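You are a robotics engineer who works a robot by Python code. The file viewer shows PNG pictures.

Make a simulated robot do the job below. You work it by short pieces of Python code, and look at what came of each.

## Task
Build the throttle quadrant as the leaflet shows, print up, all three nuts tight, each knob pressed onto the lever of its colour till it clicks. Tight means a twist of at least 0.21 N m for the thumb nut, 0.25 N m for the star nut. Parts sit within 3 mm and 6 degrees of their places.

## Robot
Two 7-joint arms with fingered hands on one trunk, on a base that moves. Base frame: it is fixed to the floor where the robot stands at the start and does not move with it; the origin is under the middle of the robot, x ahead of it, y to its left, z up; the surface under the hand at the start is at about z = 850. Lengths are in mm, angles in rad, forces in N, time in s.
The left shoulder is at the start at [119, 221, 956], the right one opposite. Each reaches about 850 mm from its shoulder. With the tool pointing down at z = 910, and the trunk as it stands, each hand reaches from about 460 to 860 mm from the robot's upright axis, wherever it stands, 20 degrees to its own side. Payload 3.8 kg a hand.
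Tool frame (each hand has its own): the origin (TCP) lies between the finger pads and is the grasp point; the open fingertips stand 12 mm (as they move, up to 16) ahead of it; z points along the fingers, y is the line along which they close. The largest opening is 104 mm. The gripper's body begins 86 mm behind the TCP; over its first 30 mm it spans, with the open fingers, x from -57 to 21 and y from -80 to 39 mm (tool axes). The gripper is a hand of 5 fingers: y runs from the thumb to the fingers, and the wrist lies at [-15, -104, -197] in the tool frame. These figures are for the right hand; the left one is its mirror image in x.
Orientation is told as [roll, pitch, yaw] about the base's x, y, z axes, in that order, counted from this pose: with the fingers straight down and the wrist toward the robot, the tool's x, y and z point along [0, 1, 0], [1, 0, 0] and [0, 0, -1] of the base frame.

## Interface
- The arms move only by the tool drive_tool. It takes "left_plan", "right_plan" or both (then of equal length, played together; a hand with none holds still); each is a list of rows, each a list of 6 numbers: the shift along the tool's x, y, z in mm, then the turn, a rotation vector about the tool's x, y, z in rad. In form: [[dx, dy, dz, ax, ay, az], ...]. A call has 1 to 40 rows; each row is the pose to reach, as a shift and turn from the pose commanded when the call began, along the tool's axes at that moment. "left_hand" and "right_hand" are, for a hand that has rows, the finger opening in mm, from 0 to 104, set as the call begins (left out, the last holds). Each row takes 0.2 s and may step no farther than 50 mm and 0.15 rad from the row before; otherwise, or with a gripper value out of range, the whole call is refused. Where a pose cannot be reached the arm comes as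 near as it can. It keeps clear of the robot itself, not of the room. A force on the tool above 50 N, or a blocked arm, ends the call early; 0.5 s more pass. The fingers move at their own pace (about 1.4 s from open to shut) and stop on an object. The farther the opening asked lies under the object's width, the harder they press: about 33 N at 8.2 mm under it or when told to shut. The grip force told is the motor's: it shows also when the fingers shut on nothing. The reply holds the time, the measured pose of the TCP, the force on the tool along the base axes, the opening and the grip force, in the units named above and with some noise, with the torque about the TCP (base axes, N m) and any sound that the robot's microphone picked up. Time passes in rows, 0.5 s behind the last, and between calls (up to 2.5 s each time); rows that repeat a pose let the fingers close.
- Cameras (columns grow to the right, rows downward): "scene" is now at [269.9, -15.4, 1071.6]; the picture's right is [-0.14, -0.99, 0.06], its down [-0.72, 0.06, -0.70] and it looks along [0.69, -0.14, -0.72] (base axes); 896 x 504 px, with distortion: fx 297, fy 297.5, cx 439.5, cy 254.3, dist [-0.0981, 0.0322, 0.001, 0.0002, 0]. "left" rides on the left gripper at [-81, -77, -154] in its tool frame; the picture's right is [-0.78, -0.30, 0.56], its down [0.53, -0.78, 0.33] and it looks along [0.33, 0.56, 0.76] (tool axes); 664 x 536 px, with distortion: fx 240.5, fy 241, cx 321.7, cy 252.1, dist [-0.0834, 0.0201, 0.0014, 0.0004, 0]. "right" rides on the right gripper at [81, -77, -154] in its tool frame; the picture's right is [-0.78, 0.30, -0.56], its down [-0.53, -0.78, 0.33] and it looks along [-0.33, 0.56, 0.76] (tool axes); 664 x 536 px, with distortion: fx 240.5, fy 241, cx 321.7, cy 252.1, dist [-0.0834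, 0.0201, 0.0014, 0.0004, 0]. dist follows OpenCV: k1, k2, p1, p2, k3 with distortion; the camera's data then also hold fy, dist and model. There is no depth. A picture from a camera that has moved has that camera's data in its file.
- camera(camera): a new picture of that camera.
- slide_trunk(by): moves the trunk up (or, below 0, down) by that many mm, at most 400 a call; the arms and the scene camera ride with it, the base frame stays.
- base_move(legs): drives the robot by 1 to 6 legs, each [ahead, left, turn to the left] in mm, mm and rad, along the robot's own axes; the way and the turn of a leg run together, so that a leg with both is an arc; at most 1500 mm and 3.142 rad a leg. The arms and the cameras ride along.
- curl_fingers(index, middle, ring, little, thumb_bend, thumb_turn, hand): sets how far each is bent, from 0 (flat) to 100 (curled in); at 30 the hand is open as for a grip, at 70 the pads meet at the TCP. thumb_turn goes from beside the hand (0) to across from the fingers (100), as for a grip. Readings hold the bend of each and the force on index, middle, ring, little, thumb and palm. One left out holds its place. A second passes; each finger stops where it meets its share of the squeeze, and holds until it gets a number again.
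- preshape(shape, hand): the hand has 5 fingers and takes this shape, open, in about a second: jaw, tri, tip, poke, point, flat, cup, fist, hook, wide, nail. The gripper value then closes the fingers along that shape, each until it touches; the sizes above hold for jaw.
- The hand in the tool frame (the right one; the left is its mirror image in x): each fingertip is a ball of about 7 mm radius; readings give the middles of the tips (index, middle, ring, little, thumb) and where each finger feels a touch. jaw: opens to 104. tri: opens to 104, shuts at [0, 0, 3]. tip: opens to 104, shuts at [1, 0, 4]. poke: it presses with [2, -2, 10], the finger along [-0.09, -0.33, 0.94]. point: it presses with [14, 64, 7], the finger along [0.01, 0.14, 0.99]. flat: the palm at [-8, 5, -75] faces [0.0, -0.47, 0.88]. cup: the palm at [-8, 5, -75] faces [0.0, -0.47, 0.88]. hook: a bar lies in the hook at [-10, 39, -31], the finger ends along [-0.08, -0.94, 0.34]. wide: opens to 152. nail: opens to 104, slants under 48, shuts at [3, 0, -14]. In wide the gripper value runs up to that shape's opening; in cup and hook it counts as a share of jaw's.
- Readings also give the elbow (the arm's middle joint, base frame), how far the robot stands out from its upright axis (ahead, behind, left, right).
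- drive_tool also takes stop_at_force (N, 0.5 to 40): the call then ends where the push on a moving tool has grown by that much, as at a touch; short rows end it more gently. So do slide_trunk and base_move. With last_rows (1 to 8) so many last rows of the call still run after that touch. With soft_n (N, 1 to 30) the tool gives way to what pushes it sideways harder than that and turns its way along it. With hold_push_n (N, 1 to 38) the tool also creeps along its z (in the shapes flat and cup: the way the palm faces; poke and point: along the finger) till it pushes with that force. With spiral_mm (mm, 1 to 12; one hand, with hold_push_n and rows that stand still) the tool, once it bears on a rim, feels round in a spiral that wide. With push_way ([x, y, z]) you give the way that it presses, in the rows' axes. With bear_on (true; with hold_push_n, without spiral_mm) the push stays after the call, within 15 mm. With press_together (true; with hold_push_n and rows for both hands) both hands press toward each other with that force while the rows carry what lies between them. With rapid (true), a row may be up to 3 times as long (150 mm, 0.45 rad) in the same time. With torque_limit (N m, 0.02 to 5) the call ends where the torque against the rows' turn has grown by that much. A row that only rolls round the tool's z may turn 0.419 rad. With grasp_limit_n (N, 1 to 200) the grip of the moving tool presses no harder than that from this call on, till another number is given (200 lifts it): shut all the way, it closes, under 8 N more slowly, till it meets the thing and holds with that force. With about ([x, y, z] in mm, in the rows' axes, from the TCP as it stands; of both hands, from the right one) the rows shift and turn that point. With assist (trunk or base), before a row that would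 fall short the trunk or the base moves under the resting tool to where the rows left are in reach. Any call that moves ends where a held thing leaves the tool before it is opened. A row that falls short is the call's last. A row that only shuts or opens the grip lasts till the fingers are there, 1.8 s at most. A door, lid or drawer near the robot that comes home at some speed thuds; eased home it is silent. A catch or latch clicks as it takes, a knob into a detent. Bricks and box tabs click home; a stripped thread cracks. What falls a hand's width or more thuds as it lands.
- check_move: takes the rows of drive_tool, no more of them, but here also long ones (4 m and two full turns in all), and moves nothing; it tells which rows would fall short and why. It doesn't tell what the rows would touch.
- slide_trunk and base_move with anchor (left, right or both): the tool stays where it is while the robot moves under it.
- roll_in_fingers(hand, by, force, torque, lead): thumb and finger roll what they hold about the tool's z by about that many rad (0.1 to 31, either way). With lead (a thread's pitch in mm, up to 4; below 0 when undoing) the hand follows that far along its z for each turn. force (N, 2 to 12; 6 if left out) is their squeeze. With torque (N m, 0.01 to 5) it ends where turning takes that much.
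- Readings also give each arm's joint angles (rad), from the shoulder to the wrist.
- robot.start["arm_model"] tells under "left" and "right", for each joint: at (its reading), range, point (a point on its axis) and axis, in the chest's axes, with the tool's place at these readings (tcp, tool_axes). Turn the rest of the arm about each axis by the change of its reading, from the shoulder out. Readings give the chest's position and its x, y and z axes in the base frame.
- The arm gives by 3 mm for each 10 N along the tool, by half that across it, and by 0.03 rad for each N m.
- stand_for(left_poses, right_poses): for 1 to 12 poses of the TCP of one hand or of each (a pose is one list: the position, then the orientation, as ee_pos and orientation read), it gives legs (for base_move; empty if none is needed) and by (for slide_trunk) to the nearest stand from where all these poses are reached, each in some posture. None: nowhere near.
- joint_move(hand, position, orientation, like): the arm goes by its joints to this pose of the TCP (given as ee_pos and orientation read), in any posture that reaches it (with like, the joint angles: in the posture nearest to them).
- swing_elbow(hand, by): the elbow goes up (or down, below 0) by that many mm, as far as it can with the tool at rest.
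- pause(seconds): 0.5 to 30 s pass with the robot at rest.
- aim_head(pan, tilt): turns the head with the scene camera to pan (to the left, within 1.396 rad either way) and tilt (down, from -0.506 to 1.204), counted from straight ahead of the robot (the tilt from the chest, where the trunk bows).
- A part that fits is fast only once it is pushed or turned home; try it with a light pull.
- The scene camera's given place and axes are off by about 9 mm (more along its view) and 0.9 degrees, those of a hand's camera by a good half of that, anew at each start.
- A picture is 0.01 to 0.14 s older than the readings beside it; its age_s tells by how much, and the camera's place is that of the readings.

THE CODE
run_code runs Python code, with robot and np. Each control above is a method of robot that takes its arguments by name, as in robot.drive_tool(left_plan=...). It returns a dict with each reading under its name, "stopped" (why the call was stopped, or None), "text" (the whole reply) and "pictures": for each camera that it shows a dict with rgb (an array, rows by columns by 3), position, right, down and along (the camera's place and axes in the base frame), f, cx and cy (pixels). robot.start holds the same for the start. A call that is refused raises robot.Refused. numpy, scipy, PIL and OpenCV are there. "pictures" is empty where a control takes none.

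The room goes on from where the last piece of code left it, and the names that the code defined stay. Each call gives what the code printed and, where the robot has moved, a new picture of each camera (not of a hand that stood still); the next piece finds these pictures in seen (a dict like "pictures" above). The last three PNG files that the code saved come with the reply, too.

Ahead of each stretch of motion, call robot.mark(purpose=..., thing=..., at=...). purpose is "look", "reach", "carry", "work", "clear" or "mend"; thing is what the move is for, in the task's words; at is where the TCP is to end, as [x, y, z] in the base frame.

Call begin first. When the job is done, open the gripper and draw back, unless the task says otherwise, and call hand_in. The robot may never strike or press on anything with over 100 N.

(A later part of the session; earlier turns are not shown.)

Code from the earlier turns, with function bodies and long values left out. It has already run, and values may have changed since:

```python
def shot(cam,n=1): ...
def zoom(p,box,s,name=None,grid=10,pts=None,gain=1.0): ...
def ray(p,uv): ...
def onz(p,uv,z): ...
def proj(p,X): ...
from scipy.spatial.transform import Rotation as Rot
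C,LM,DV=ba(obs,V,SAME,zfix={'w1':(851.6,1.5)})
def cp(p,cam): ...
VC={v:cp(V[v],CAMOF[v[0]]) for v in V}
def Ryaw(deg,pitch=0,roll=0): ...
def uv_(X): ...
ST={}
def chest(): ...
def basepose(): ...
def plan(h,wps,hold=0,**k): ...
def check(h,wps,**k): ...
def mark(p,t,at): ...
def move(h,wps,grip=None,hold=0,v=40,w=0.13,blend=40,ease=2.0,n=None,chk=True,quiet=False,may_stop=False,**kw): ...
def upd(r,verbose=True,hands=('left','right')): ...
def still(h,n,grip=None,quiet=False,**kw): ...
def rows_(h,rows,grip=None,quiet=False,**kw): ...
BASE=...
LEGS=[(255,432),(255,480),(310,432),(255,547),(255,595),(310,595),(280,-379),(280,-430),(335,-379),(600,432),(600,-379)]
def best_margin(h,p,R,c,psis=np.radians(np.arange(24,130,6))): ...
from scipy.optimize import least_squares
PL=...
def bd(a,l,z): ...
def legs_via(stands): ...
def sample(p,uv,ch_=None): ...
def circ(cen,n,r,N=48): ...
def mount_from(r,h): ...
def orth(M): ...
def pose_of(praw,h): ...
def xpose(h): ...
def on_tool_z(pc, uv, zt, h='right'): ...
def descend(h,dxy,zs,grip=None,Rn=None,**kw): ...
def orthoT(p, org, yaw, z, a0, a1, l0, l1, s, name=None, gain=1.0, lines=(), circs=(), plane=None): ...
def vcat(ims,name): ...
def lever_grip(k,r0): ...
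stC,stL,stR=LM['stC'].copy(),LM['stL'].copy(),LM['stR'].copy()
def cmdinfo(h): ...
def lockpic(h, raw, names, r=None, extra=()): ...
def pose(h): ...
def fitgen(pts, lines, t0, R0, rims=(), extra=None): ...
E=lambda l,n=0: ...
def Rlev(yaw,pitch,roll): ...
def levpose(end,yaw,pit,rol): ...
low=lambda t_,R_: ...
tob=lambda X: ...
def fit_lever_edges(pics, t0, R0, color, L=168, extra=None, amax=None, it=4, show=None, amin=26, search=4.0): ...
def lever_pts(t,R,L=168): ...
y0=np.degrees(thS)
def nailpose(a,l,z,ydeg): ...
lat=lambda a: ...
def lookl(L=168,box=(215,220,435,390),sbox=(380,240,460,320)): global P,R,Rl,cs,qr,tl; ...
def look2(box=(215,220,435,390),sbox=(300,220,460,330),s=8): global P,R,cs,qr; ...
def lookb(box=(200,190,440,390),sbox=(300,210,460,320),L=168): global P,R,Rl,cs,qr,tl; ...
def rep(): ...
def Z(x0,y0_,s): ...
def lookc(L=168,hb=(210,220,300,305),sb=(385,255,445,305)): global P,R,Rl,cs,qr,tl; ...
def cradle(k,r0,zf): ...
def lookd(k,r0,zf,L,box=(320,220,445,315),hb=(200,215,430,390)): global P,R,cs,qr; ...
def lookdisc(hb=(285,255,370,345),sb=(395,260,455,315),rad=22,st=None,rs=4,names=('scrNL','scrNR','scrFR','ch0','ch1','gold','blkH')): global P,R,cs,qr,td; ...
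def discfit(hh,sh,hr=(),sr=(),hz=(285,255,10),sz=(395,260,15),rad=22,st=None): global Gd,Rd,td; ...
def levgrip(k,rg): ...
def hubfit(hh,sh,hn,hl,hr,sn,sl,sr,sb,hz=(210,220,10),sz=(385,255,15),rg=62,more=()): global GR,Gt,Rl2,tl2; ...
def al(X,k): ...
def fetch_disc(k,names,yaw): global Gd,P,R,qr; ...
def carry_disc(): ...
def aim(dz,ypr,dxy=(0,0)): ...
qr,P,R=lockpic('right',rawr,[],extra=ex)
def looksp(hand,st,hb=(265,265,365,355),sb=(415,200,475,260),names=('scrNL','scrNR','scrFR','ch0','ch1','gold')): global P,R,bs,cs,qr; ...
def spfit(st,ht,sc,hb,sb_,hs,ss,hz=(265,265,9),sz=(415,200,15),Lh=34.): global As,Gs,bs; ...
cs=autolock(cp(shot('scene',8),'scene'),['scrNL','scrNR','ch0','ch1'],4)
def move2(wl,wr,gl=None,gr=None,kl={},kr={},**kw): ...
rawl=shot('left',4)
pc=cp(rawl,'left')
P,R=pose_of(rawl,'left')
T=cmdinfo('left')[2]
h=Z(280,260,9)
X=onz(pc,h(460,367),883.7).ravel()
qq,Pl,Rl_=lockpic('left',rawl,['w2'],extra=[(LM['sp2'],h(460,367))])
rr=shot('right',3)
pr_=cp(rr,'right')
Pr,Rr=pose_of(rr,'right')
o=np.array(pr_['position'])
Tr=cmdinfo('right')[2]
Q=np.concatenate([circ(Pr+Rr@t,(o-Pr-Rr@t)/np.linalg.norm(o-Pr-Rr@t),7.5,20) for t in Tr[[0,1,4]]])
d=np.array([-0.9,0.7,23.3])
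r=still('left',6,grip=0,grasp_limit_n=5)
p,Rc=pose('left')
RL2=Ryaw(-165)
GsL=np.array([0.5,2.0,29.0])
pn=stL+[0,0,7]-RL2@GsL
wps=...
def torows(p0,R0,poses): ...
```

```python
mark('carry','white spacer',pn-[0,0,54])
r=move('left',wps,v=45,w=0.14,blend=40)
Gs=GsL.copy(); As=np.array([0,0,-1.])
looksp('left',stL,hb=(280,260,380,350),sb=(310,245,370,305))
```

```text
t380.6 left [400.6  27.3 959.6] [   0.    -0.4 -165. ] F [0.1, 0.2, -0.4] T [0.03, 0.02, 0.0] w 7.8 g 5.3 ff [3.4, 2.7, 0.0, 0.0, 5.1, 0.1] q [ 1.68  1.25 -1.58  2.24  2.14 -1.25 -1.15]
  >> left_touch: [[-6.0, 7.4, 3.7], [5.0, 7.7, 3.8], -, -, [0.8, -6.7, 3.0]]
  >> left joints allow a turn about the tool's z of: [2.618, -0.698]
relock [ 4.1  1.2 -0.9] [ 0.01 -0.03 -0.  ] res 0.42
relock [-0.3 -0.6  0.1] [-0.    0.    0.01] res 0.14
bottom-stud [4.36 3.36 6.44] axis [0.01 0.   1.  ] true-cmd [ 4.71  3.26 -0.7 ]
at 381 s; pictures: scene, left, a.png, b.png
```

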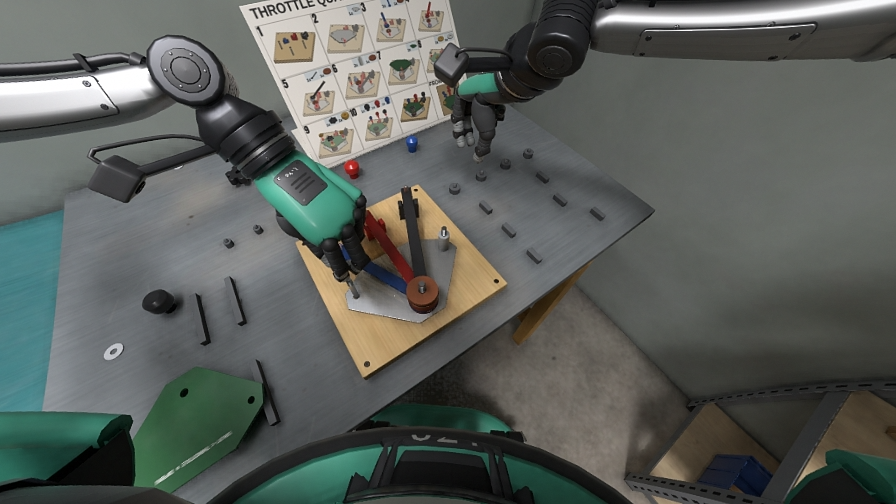

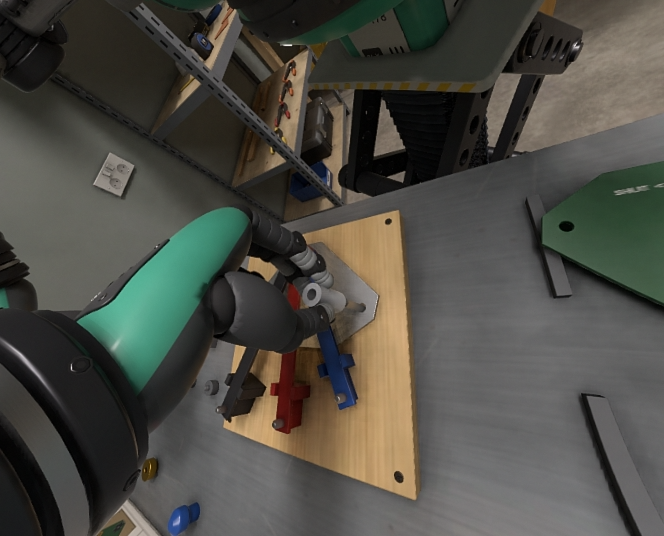

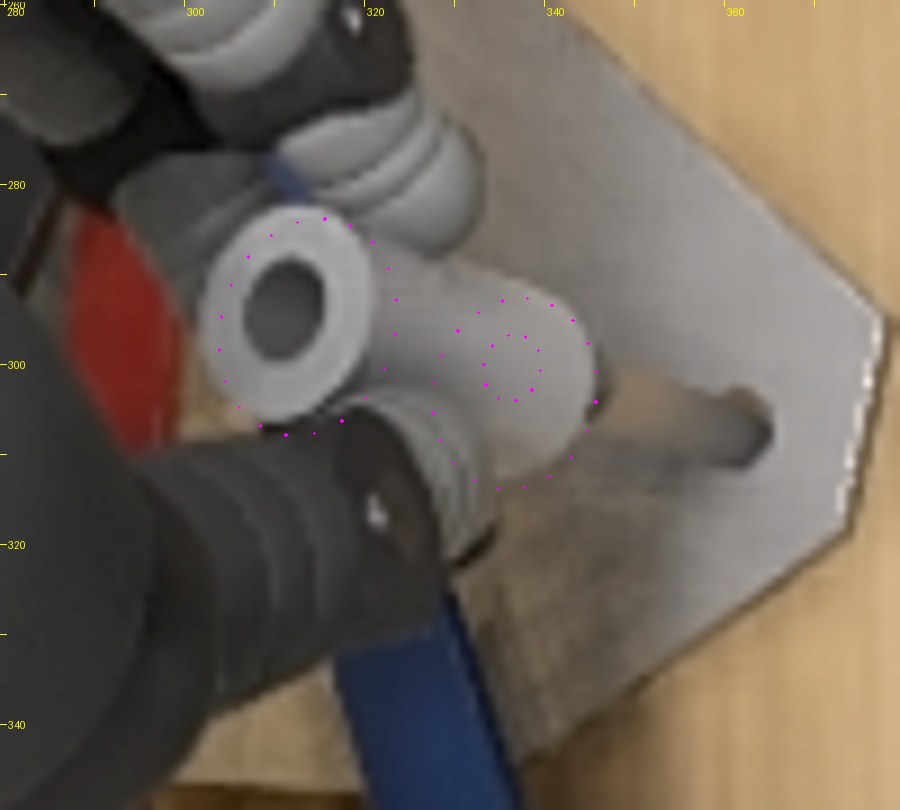

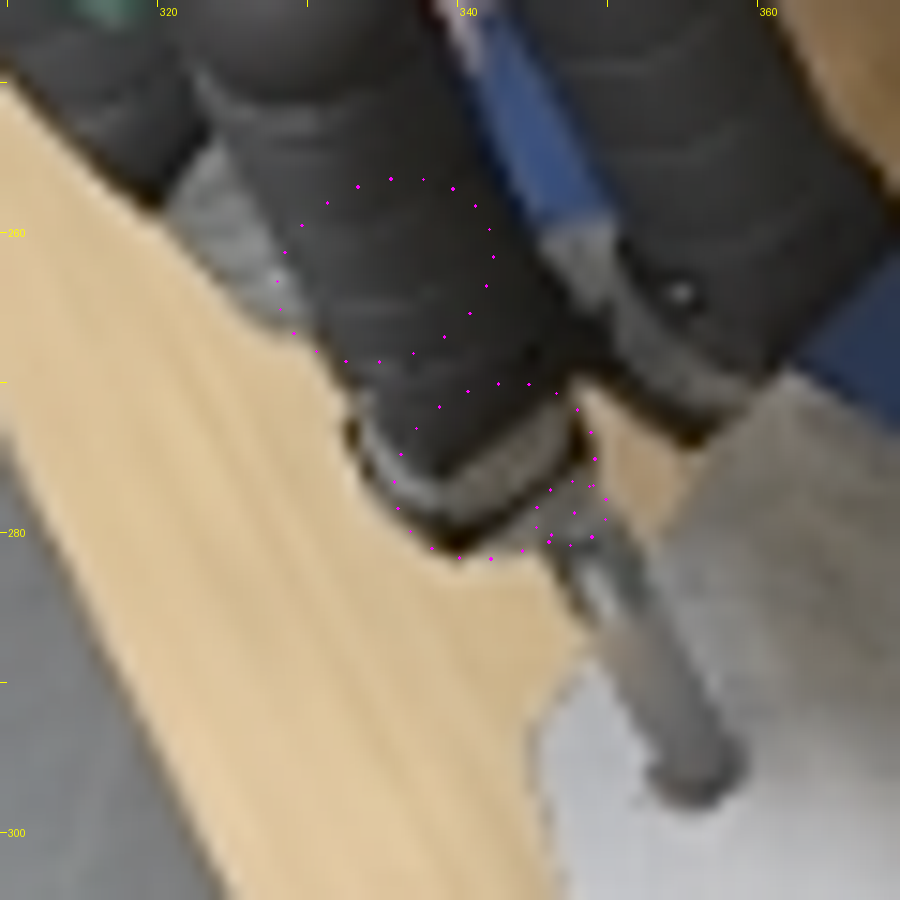

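```python
def spfit2(st,ht,hb,sb_,hs,ss,hz,sz,Lh=34.):
    global Gs,As,bs
    h=Z(*hz); s_=Z(*sz)
    def f(x):
        b=x[:3]; ax=np.r_[x[3:5],1.]; ax/=np.linalg.norm(ax); rad=8.9; r=[]
        r+=list((proj(qr,b+Lh*ax)[0]-h(*ht))*1.5)
        for p,uv in[(qr,h(*u)) for u in hb]+[(cs,s_(*u)) for u in sb_]:
            o=np.array(p['position']); d=ray(p,uv)[0]; X=o+d*((b-o)@ax)/(d@ax); r.append(np.linalg.norm(X-b)-rad)
        for p,uv in[(qr,h(*u)) for u in hs]+[(cs,s_(*u)) for u in ss]:
            o=np.array(p['position']); d=ray(p,uv)[0]; n=np.cross(d,ax); n/=np.linalg.norm(n); r.append(abs((b-o)@n)-rad)
        r+=[x[3]*3,x[4]*3,((b-P)@R)[2]*.2-29*.2]
        return np.array(r)
    s=least_squares(f,np.r_[bs,0,0]); bs=s.x[:3]; ax=np.r_[s.x[3:5],1.]; ax/=np.linalg.norm(ax)
    Gs=(bs-P)@R; As=ax@R; print('bottom-stud',(bs-st).round(2),'tilt deg',np.degrees(s.x[3:5]).round(1),'Gs',Gs.round(1),'res',s.fun.round(1))
h=Z(280,260,9); s_=Z(310,245,15)
print('base',proj(qr,stL-[0,0,51]),h(738,427),proj(cs,stL-[0,0,51]),s_(697,765),proj(cs,stL-[0,0,10]),s_(603,575))
spfit2(stL,(285,310),[(597,370),(575,310),(540,285),(585,430),(545,465),(500,478)],[(500,556),(560,537),(595,490)],[(450,258),(400,238)],[],(280,260,9),(310,245,15))
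rr=shot('right',3); pr_=cp(rr,'right'); print(proj(pr_,stL))
```

```text
base [[360.87 308.87]] [361.5  306.94] [[356.12 295.  ]] [355.97 295.5 ] [[349.39 282.19]] [349.7  282.83]
bottom-stud [3.51 4.   6.88] tilt deg [-1.  -3.9] Gs [-0.3  2.7 28.6] res [ 0.   0.1  0.2  0.1  0.5  0.4 -0.2  0.2 -0.8  0.1  0.4 -0.1  0.  -0.1 -0.2 -0.1]
[[-1018.28   357.49]]
at 381 s; pictures: none, as the robot has not moved
```

```python
import inspect
p,R=pose('left'); print(p)
mark('carry','spacer',[p[0]-3.5,p[1]-4,904])
r=descend('left',(-3.3,-3.7),[2.0,4.0,4.0])
looksp('left',stL,hb=(280,260,380,350),sb=(310,245,370,305))
```

```text
[400.82  26.56 959.93]
t381.2 left [397.4  23.1 954.8] [   0.    -0.4 -164.9] F [-0.1, 0.7, -1.0] T [-0.04, 0.05, -0.01] w 7.8 g 4.8 ff [3.3, 2.7, 0.0, 0.0, 5.1, 0.1] q [ 1.68  1.23 -1.58  2.23  2.13 -1.24 -1.14]
  >> left_touch: [[-6.0, 7.3, 4.2], [4.9, 7.7, 3.9], -, -, [0.6, -6.8, 2.6]]
  >> left joints allow a turn about the tool's z of: [2.618, -0.698]
relock [3.5 1.9 0. ] [ 0.01 -0.02 -0.01] res 0.29
relock [-0.5 -0.7  0.3] [-0.   -0.02  0.02] res 0.21
bottom-stud [ 0.4  -0.85  2.97] axis [-0.02 -0.07  1.  ] true-cmd [ 4.78  2.03 -0.62]
at 381 s; pictures: scene, left, a.png, b.png
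```

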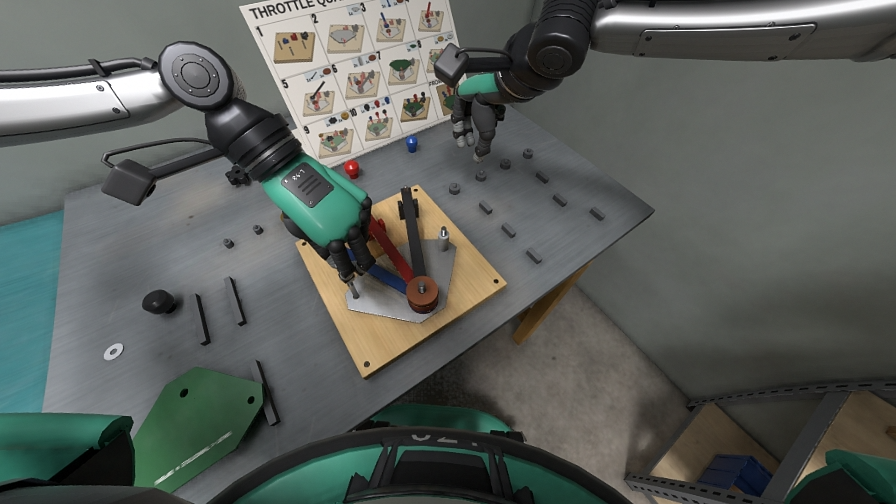

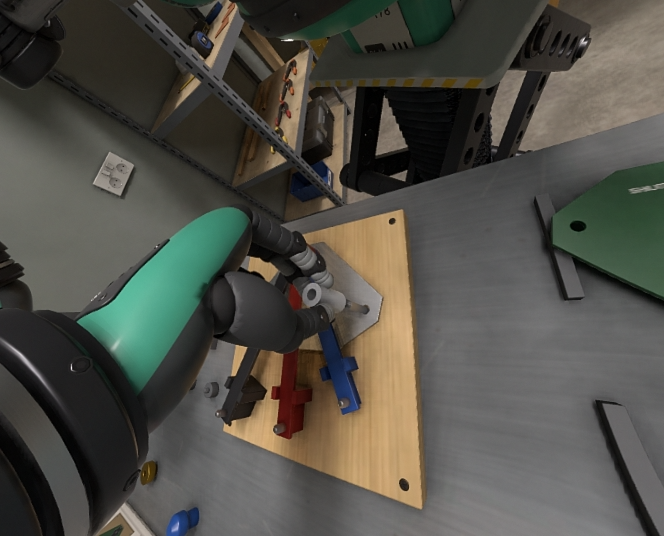

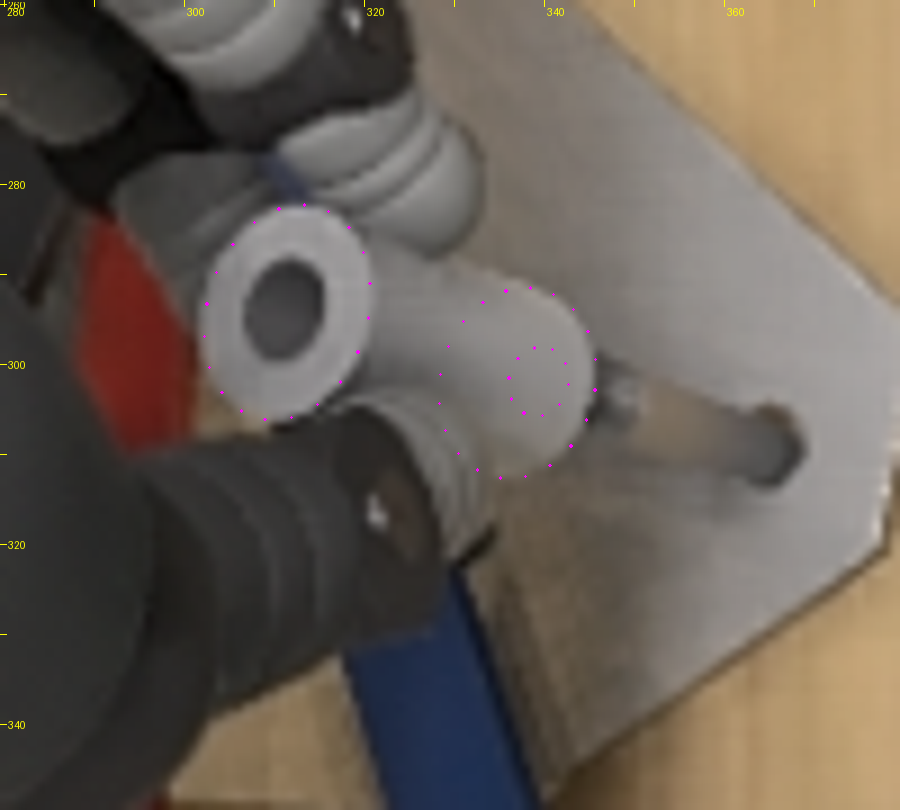

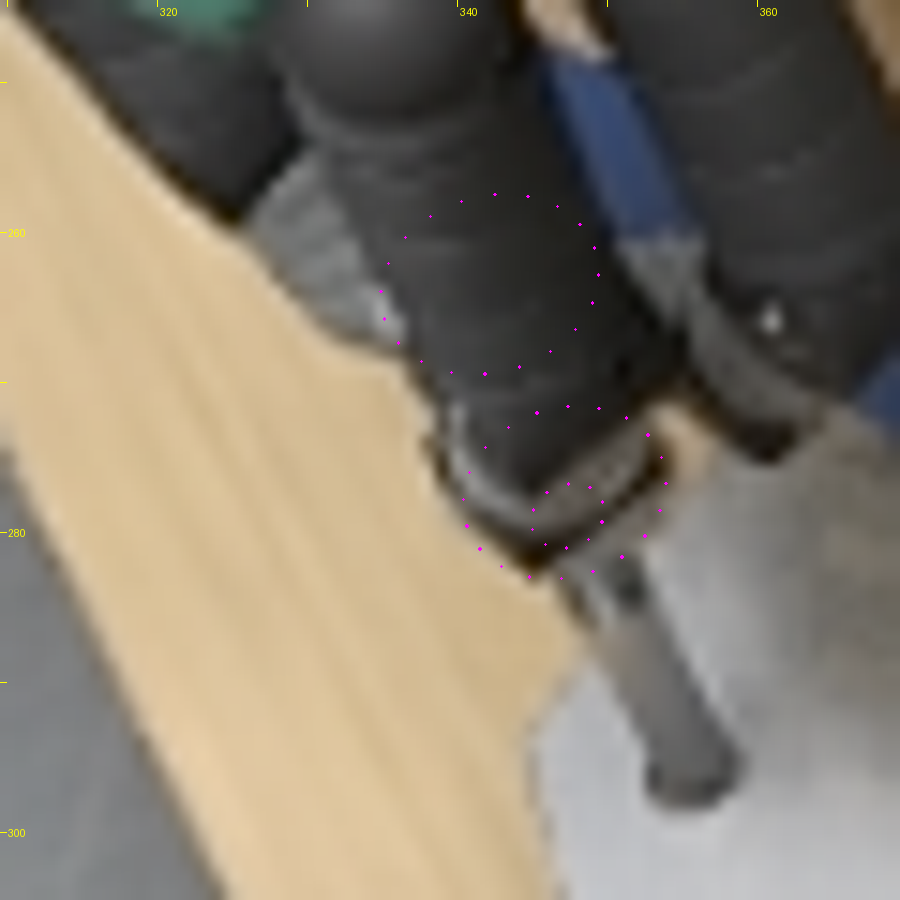

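```python
ez=np.array([0,0,1.])
Q=np.concatenate([circ(np.r_[stL[:2],z],ez,4,12) for z in (873,890,907)]+[circ(bs,R@As,9,24)])
zoom(qr,(325,280,380,325),16,'a.png',gain=1.2,pts=proj(qr,Q)); zoom(cs,(335,268,365,303),26,'b.png',gain=1.5,pts=proj(cs,Q))
print(qr['position'],cs['position'],bs,R@As)
```

```text
[ 452.33  121.88 1104.07] [ 177.65   69.23 1276.82] [399.58  24.59 926.76] [-0.02 -0.07  1.  ]
at 381 s; pictures: a.png, b.png
```

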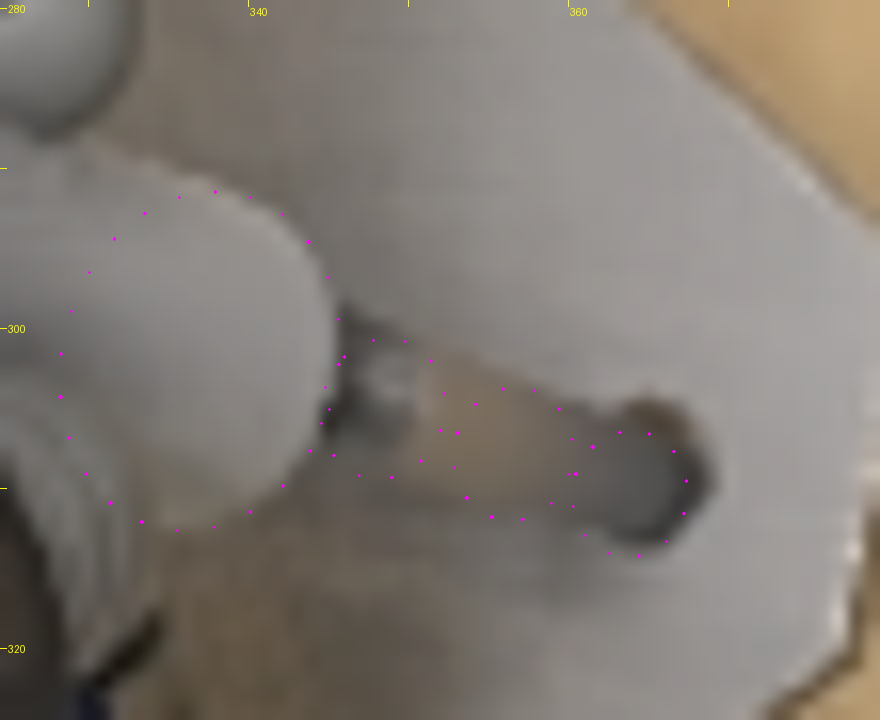

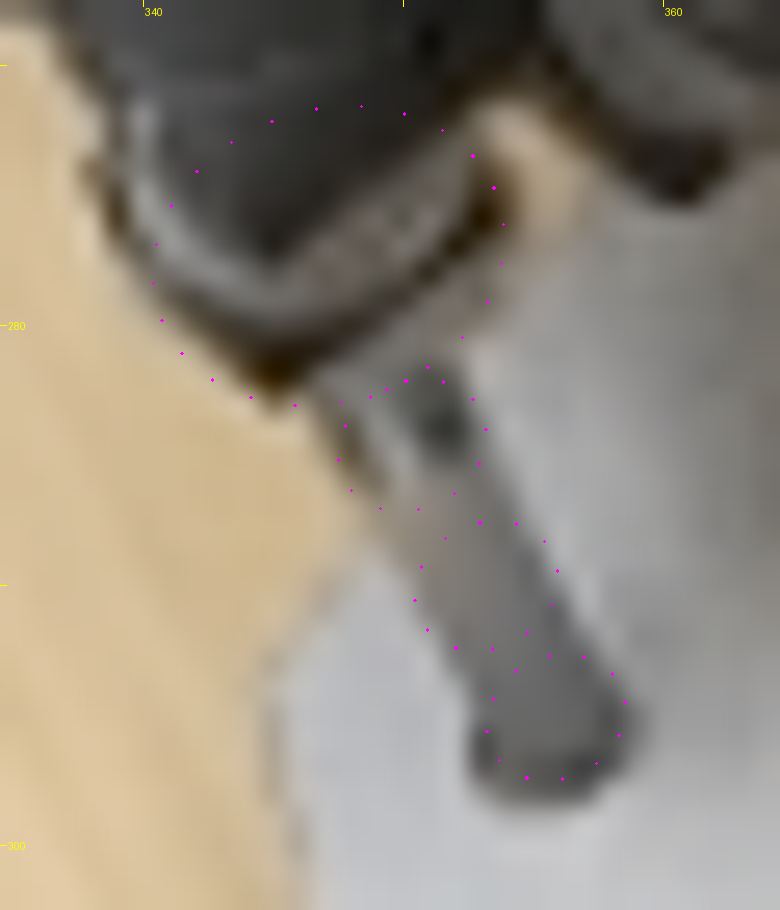

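```python
r=descend('left',(-0.8,1.0),[0.5,0.5,2,4,6,8,10],stop_at_force=2.5)
looksp('left',stL,hb=(280,260,380,350),sb=(320,255,370,305))
```

```text
t382.9 left [398.6  23.8 944.9] [  -0.3    0.  -165.1] F [0.2, 0.4, 0.3] T [0.01, 0.0, -0.03] w 9.1 g 3.7 ff [2.9, 2.4, 0.0, 0.0, 3.9, 0.1] q [ 1.66  1.23 -1.59  2.24  2.11 -1.23 -1.14]
  >> left_touch: [[-6.8, 6.9, 4.0], [4.6, 8.0, 4.2], -, -, [0.7, -6.7, 2.9]]
  >> left joints allow a turn about the tool's z of: [2.618, -0.698]
relock [ 6.   1.1 -1. ] [ 0.01 -0.05 -0.  ] res 0.53
relock [-0.3 -0.4  0.2] [-0.01 -0.    0.01] res 0.14
bottom-stud [-0.1   0.98 -7.13] axis [-0.02 -0.08  1.  ] true-cmd [ 4.93  2.56 -0.7 ]
at 383 s; pictures: scene, left, a.png, b.png
```

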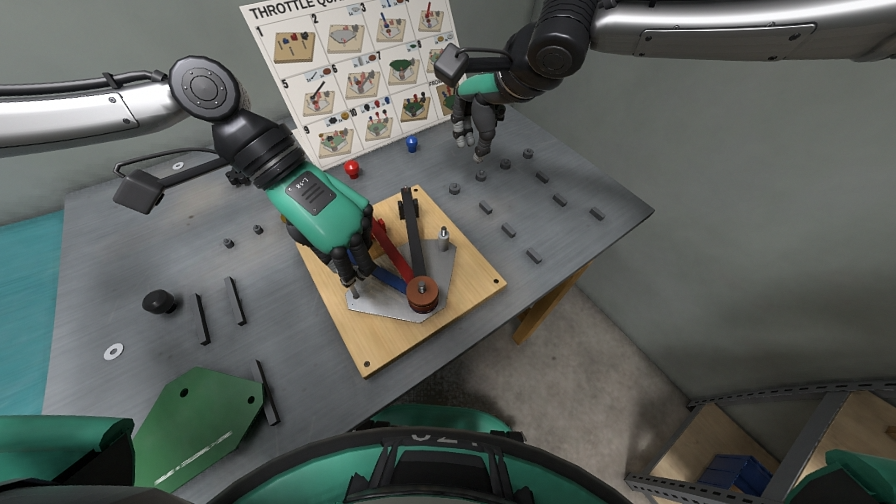

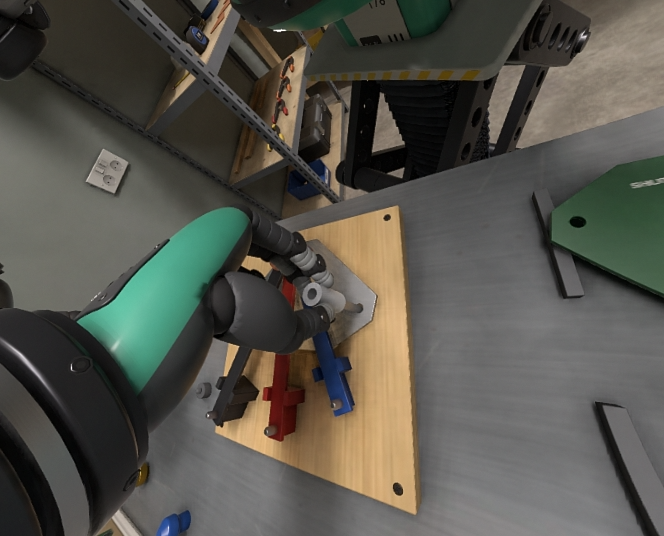

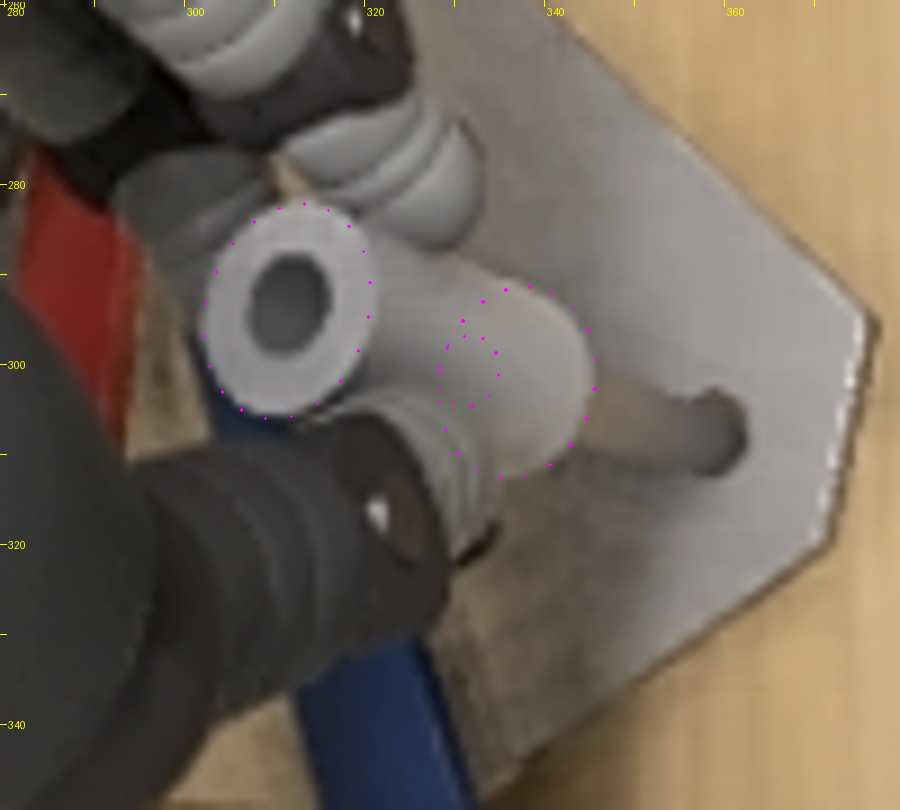

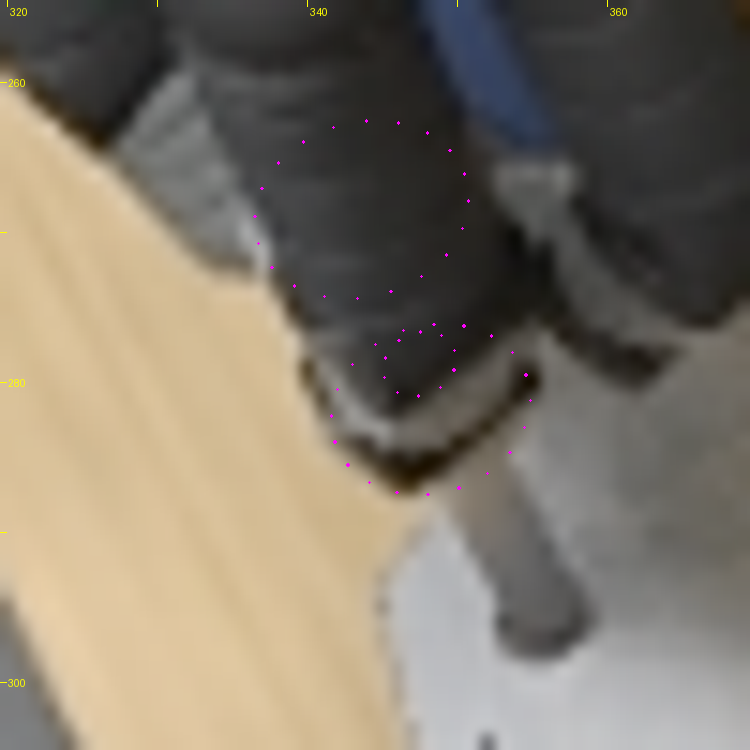

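```python
p,R=pose('left')
zs=[4,9,15,22,29,35,39,41]
rows=torows(p,R,[(p+[0.4*min(1,z/15),1.0*min(1,z/15),-z],R) for z in zs])
r=rows_('left',rows,stop_at_force=3.0)
looksp('left',stL,hb=(280,260,380,350),sb=(320,265,370,315))
```

```text
t385.1 left [397.5  24.5 904.5] [  -0.3    0.  -165.1] F [0.0, -0.2, 0.0] T [-0.03, -0.02, 0.01] w 8.4 g 3.9 ff [2.6, 2.3, 0.0, 0.0, 3.4, 0.0] q [ 1.57  1.22 -1.64  2.22  2.03 -1.16 -1.19]
  >> left_touch: [[-6.7, 6.3, 4.2], [5.5, 8.4, 3.4], -, -, [-0.7, -6.6, 3.7]]
  >> left joints allow a turn about the tool's z of: [2.618, -0.698]
relock [4.6 1.4 0. ] [ 0.01 -0.03 -0.  ] res 0.37
relock [-0.3 -0.4  0.3] [-0.01  0.01  0.01] res 0.1
bottom-stud [ -0.04   1.95 -48.3 ] axis [-0.02 -0.07  1.  ] true-cmd [ 4.54  2.52 -0.87]
at 385 s; pictures: scene, left, a.png, b.png
```

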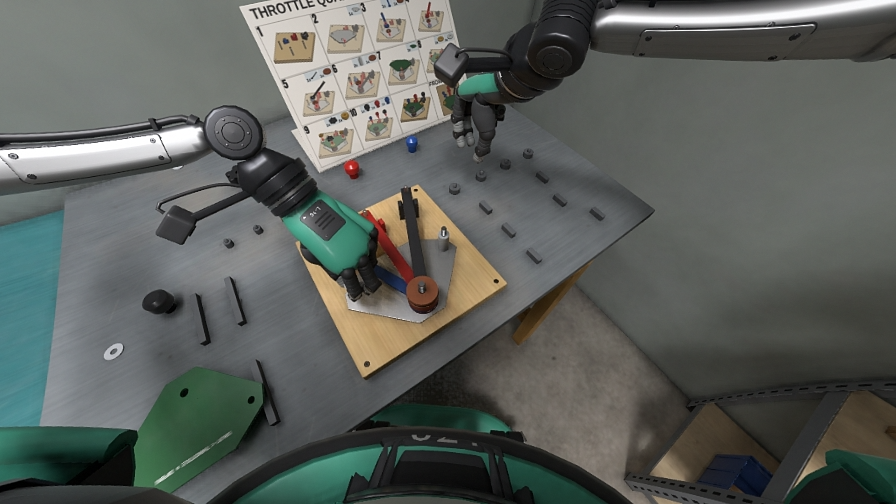

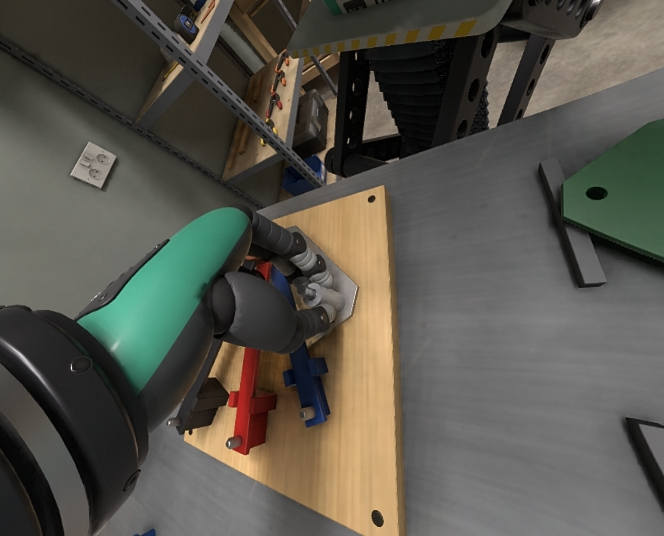

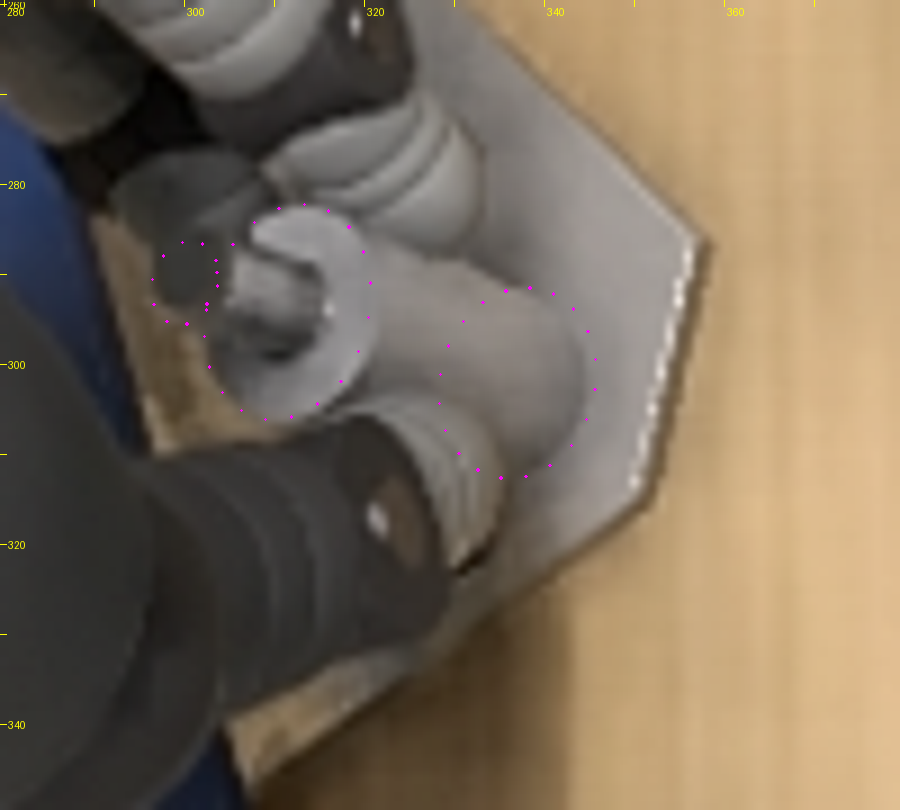

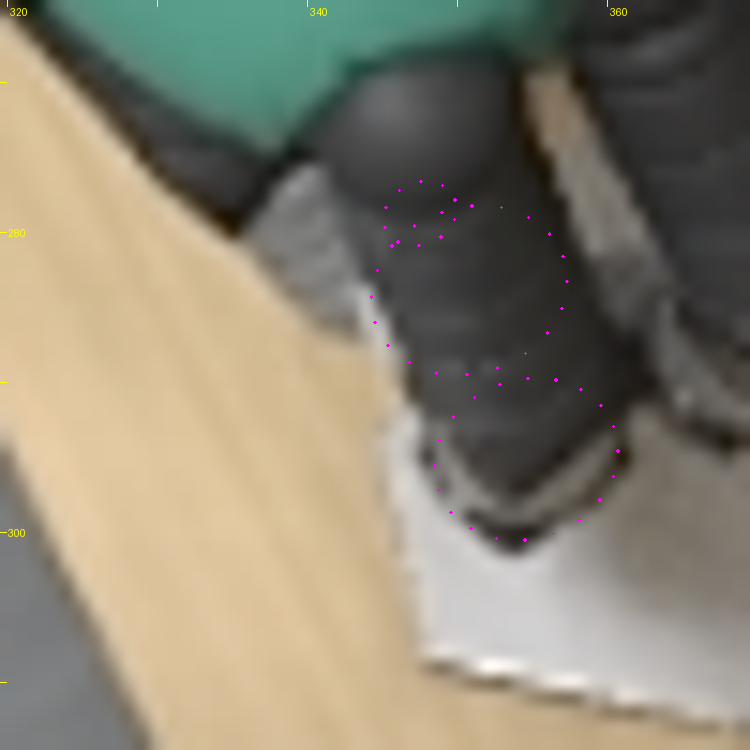

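```python
print(PL, y0)
print({k:np.round(v,1) for k,v in LM.items()})
c=chest()
gc=np.array([LM['ch1'],LM['ch2']]).mean(0); ax=gc-LM['ch0']; ax/=np.linalg.norm(ax); print(gc,ax)
mid=LM['ch0']+ax*39; print(mid)
for h in ('left','right'):
    for yw in (-9,171):
        print(h,yw,'pick from F',[round(best_margin(h,[mid[0],mid[1],z],Ryaw(yw),c)[0],2) for z in (850,960)])
    for yw in (-9.6,170.4):
        print(h,yw,'place from F',[round(best_margin(h,bd(39,0,z),Ryaw(yw),c)[0],2) for z in (900,960)])
```

```text
{'hc': (0, 0), 'hl': (62, 79), 'hr': (62, -79), 'c1': (-26, 22), 'c2': (49.3, 97.5), 'c3': (73.4, 91.5), 'c4': (103.7, 45.3), 'c5': (103.7, -45.3), 'c6': (73.4, -91.5), 'c7': (49.3, -97.5), 'c8': (-26, -22)} -9.615626944988746
{'scrFL': array([542.9,  34.7, 869.2]), 'scrFR': array([ 505.5, -186.3,  869.2]), 'scrNL': array([308.7,  74.1, 869.2]), 'scrNR': array([ 271.3, -147.1,  869.1]), 'w1': array([587.4, 345.2, 851. ]), 'w2': array([966. , 140.5, 850.9]), 'sp2': array([966.1, 207.5, 883.7]), 'sp1': array([ 580.3, -339. ,  883.7]), 'tn2': array([927.4,  -5.3, 865.8]), 'tn1': array([ 587.8, -409. ,  866. ]), 'star': array([805.4,  47.1, 873.2]), 'gh0': array([818.4, 189.5, 853.4]), 'gh1': array([907.1, 237.5, 853.5]), 'gh2': array([750.9, 263.6, 853.6]), 'ch0': array([448. , 280.4, 862.3]), 'ch1': array([373.8, 212.7, 869.9]), 'ch2': array([399.4, 367.6, 855.7]), 'stC': array([325. , -42.2, 925.7]), 'stL': array([399.2,  25.4, 923.8]), 'stR': array([ 372.8, -130.6,  923.8]), 'redH': array([ 398.9, -246.9,  866.2]), 'bluH': array([ 328.5, -235.9,  866.2]), 'blkH': array([ 258.4, -225.5,  866.2]), 'd1': array([ 466.7, -253.9,  866.1]), 'd2': array([ 455.4, -321.1,  866.1]), 'd3': array([ 443.9, -388.2,  866.1]), 'd4': array([ 432.5, -455.4,  866.1]), 'gold': array([624.9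,  21. , 864. ]), 'leafTL': array([ 854.1, -105.1, 1116.3]), 'leafBL': array([703.9, -82.8, 855.7]), 'leafBR': array([ 640.9, -502.6,  854.3]), 'redK': array([ 645.2, -132.2,  875.1]), 'bluK': array([ 625.8, -277.8,  873.4]), 'blkK': array([603.9, 260.4, 878.3])}
[386.59 290.17 862.83] [-0.99  0.16  0.01]
[409.47 286.54 862.63]
left -9 pick from F [-1, -1]
left 171 pick from F [np.float64(0.02), -1]
left -9.6 place from F [np.float64(0.18), np.float64(0.15)]
left 170.4 place from F [np.float64(0.6), np.float64(0.57)]
right -9 pick from F [-1, -1]
right 171 pick from F [-1, -1]
right -9.6 place from F [np.float64(0.23), np.float64(0.2)]
right 170.4 place from F [np.float64(0.28), np.float64(0.26)]
at 385 s; pictures: none, as the robot has not moved
```

```python
c=chest()
yws=list(range(-210,121,15))
print('yaw   ',' '.join(f'{y:5d}' for y in yws))
for h in ('left','right'):
  print(h)
  for n,z in (('w1',858),('w2',858),('gold',868),('star',868),('tn2',862),('tn1',862),('blkK',875),('redK',875),('bluK',875),('stL',925),('stC',925),('stR',925)):
    m=[best_margin(h,[LM[n][0],LM[n][1],z],Ryaw(y),c)[0] for y in yws]
    if max(m)>0: print(f'{n:6s}',' '.join(f'{x:5.2f}' if x>0 else '    .' for x in m))
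```

```text
yaw     -210  -195  -180  -165  -150  -135  -120  -105   -90   -75   -60   -45   -30   -15     0    15    30    45    60    75    90   105   120
left
w1      0.24  0.36  0.47  0.55  0.55  0.48  0.41  0.33  0.26  0.18  0.16  0.12  0.11  0.03     .     .     .     .  0.05  0.13  0.16  0.02     .
w2         .     .     .     .     .     .     .     .     .     .     .     .  0.48  0.65  0.68  0.60  0.31     .     .     .     .     .     .
gold    0.31  0.40  0.48  0.56  0.64  0.75  0.81  0.69  0.57  0.47  0.39  0.34  0.32  0.33  0.38  0.40  0.35  0.34  0.22  0.07     .  0.01  0.16
star       .     .     .     .     .     .  0.49  0.75  0.93  1.07  1.10  1.00  0.94  0.92  0.81  0.67  0.57  0.49  0.42  0.36  0.27     .     .
tn2        .     .     .     .     .     .     .     .     .     .     .     .  0.54  0.60  0.53     .     .     .     .     .     .     .     .
blkK    0.16  0.29  0.37  0.53  0.59  0.64  0.56  0.47  0.39  0.31  0.21  0.12  0.04     .     .     .     .  0.06  0.14  0.20  0.03     .     .
redK       .     .     .  0.36  0.58  0.72  0.90  1.06  1.01  0.90  0.83  0.79  0.80  0.69  0.59  0.50  0.42  0.36  0.31  0.23     .     .     .
bluK       .     .     .     .     .     .     .  0.65  0.83  0.87  0.86  0.82  0.74  0.64  0.50  0.25     .     .     .     .     .     .     .
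stL     0.47  0.43  0.36  0.28  0.19  0.10  0.00     .     .     .     .     .     .     .     .  0.06  0.02  0.02  0.17  0.29  0.36  0.41  0.43
stC     0.59  0.52  0.43  0.34  0.24  0.13  0.04     .     .     .     .     .  0.03  0.12  0.20  0.10     .  0.10  0.24  0.34  0.43  0.47  0.47
stR     0.50  0.56  0.67  0.75  0.63  0.52  0.41  0.33  0.26  0.23  0.24  0.28  0.34  0.44  0.43  0.31  0.23  0.12     .  0.13  0.23  0.33  0.37
right
gold       .     .     .     .     .     .     .     .     .     .     .     .     .     .  0.05  0.06  0.02     .     .     .     .     .     .
redK       .     .     .     .     .     .     .     .     .     .     .     .  0.05  0.11  0.12     .     .     .     .     .     .     .     .
bluK       .     .     .     .     .     .     .     .     .     .     .     .  0.10     .     .     .     .     .     .     .     .     .     .
stL     0.19  0.11  0.04  0.01     .     .     .  0.05  0.10  0.16  0.24  0.34  0.41  0.36  0.35  0.38  0.43  0.52  0.62  0.65  0.57  0.48  0.38
stC     0.45  0.38  0.33  0.28  0.18  0.03  0.07  0.15  0.25  0.33  0.24  0.15  0.10  0.07  0.08  0.13  0.20  0.29  0.39  0.50  0.61  0.69  0.59
stR     0.33  0.29  0.19  0.06  0.04  0.14  0.23  0.35  0.45  0.49  0.40  0.33  0.30  0.30  0.34  0.41  0.50  0.61  0.73  0.78  0.66  0.55  0.44
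at 385 s; pictures: none, as the robot has not moved
```

```python
p,R=pose('left')
r=descend('left',(0,0),[1.5,2.2],stop_at_force=2.5)
mark('clear','spacer',[560,335,990])
r=still('left',2,grip=27)
p,R=pose('left')
r=move('left',[(p+[0,0,52],R),(p+[25,40,85],R),([560,335,990],Ryaw(-165))],v=40,blend=30)
```

```text
t385.9 left [397.9  24.1 903.6] [  -0.3    0.  -165.1] F [-0.6, 0.2, 1.4] T [-0.01, 0.06, -0.02] w 8.4 g 3.4 ff [2.7, 2.4, 0.0, 0.0, 3.7, 0.1] q [ 1.57  1.22 -1.64  2.22  2.02 -1.16 -1.19]
  >> left_touch: [[-6.4, 7.5, 4.0], [5.3, 8.6, 4.2], -, -, [0.6, -7.4, 2.6]]
  >> left joints allow a turn about the tool's z of: [2.618, -0.698]
t387.8 left [398.   24.  903.2] [  -0.3    0.  -165.1] F [-0.3, -0.3, -0.5] T [0.02, -0.01, 0.01] w 25.1 g 0.0 ff [0.0, 0.0, 0.0, 0.1, 0.0, 0.1] q [ 1.57  1.22 -1.64  2.22  2.02 -1.16 -1.19]
  >> left_mean force: [0.03, 0.09, 0.17]
  >> right_mean force: [0.07, 0.02, -0.06]
  >> left joints allow a turn about the tool's z of: [2.618, -0.698]
t390.9 left [559.  335.4 990.4] [   0.1    0.  -164.9] F [0.5, -1.0, 0.4] T [0.01, -0.02, -0.01] w 25.1 g 0.0 ff [0.0, 0.1, 0.1, 0.0, 0.0, 0.0] q [ 1.52  2.11 -1.4   1.99  2.22 -1.89 -2.07]
  >> left joints allow a turn about the tool's z of: [1.222, -1.222]
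at 391 s; pictures: scene, left
```

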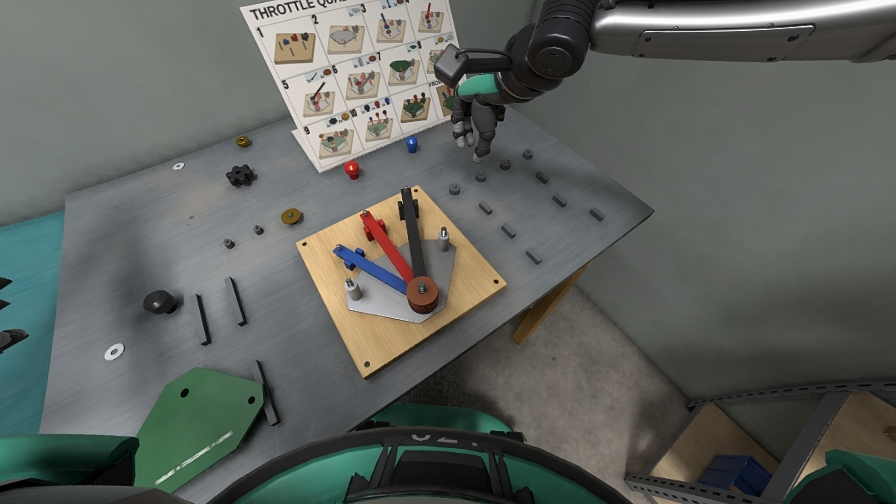

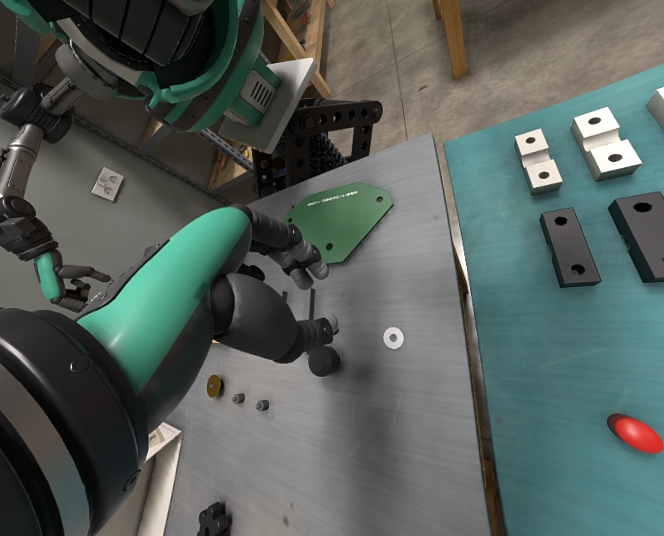

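```python
pl=cp(shot('left',3),'left')
for uv in [(460,78),(437,18),(330,97),(300,40)]: print(uv,onz(pl,uv,0).round(0), np.round(uv_(onz(pl,uv,0)),0))
print(basepose(), ST.get('left_elbow'), ST.get('right_elbow'))
print([k for k in ST.keys()])
L,cl=legs_via([(-180,180,0)]); print(L,cl)
print(LEGS,BASE)
import glob; print(sorted(glob.glob('*.png'))[:60])
print([k for k in VC.keys()])
```

```text
(460, 78) [-828.  813.    0.] [-952.  665.]
(437, 18) [-1540.   909.     0.] [-1670.   640.]
(330, 97) [-1463.   -21.     0.] [-1439.  -263.]
(300, 40) [-2990.  -270.     0.] [-2904.  -762.]
(array([ 89.1, 162.1]), np.float64(-0.838880605605363)) [401.7, 544.5, 1189.9] [0.0, -299.8, 1225.5]
['stopped', 't', 'left_ee_pos', 'left_orientation', 'left_ft_force', 'left_wrist_torque', 'left_gripper_width', 'left_grip_force', 'left_shape', 'left_bend', 'left_finger forces', 'left_fingertips', 'left_joint angles', 'left_elbow', 'right_ee_pos', 'right_orientation', 'right_ft_force', 'right_wrist_torque', 'right_gripper_width', 'right_grip_force', 'right_shape', 'right_bend', 'right_finger forces', 'right_fingertips', 'right_joint angles', 'right_elbow', 'trunk travel left (down, up)', 'robot x, y, heading', 'stands out', 'chest position', 'chest axes', 'head pan, tilt', "right joints allow a turn about the tool's z of", 'left_mean force', 'right_mean force', 'stopped in row 9 (right hand)', 'right_touch', 'stopped in row 10 (right hand)', 'stopped in row 1 (right hand)', 'stopped in row 7 (right hand)', 'stopped in row 8 (right hand)', 'stopped in row 12 (right hand)', 'stopped in row 6 (right hand)', "left joints allow a turn about the tool's z of", 'stopped in row 4 (right hand)', 'stopped in row 3 (right hand)', 'left_touch']
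[[-241.68057254583118, -56.71659849166591, 0.838880605605363]] [60, 31, 34, 76, 116, 156, 195, 239]
[(255, 432), (255, 480), (310, 432), (255, 547), (255, 595), (310, 595), (280, -379), (280, -430), (335, -379), (600, 432), (600, -379)] [[ 250.    0.]
 [ 248.   60.]
 [ 230.  170.]
 [ 200.  235.]
 [ 150.  305.]
 [  88.  275.]
 [-326.  110.]
 [-326. -110.]
 [  88. -275.]
 [ 150. -305.]
 [ 200. -235.]
 [ 230. -170.]
 [ 248.  -60.]]
['a.png', 'b.png', 'c.png', 'r.png', 's.png', 'stC.png', 'stL.png', 'stR.png']
['S0', 'S1', 'S2', 'S3', 'L0', 'R0', 'S4', 'S5', 'R2', 'R3', 'R4', 'S6', 'L1', 'R5', 'R6']
at 391 s; pictures: none, as the robot has not moved
```

```python
FB=basepose(); print(FB)
mark('reach','green plate',[409,286,960])
r=robot.base_move(legs=L); upd(r); print(basepose())
```

```text
(array([ 89.1, 162.1]), np.float64(-0.838880605605363))
t393.6 left [ 39.1 673.6 989.9] [   0.1    0.  -117.1] F [0.4, 1.0, -0.3] T [-0.02, -0.01, 0.03] w 25.1 g 0.1 ff [0.0, 0.0, 0.1, 0.0, 0.1, 0.0] q [ 1.52  2.11 -1.4   1.99  2.22 -1.89 -2.06]
t393.6 right [372.3 183.  985.6] [ 0.3 -0.1 27.6] F [0.9, -0.2, 0.3] T [0.02, 0.0, -0.03] w 23.8 g 0.1 ff [0.1, 0.0, 0.0, 0.0, 0.1, 0.1] q [ 1.97  0.65 -1.83  1.88  1.26 -0.96  0.89]
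(array([-146.6,  207.6]), np.float64(-0.003999978666871465))
at 394 s; pictures: scene, right, left
```

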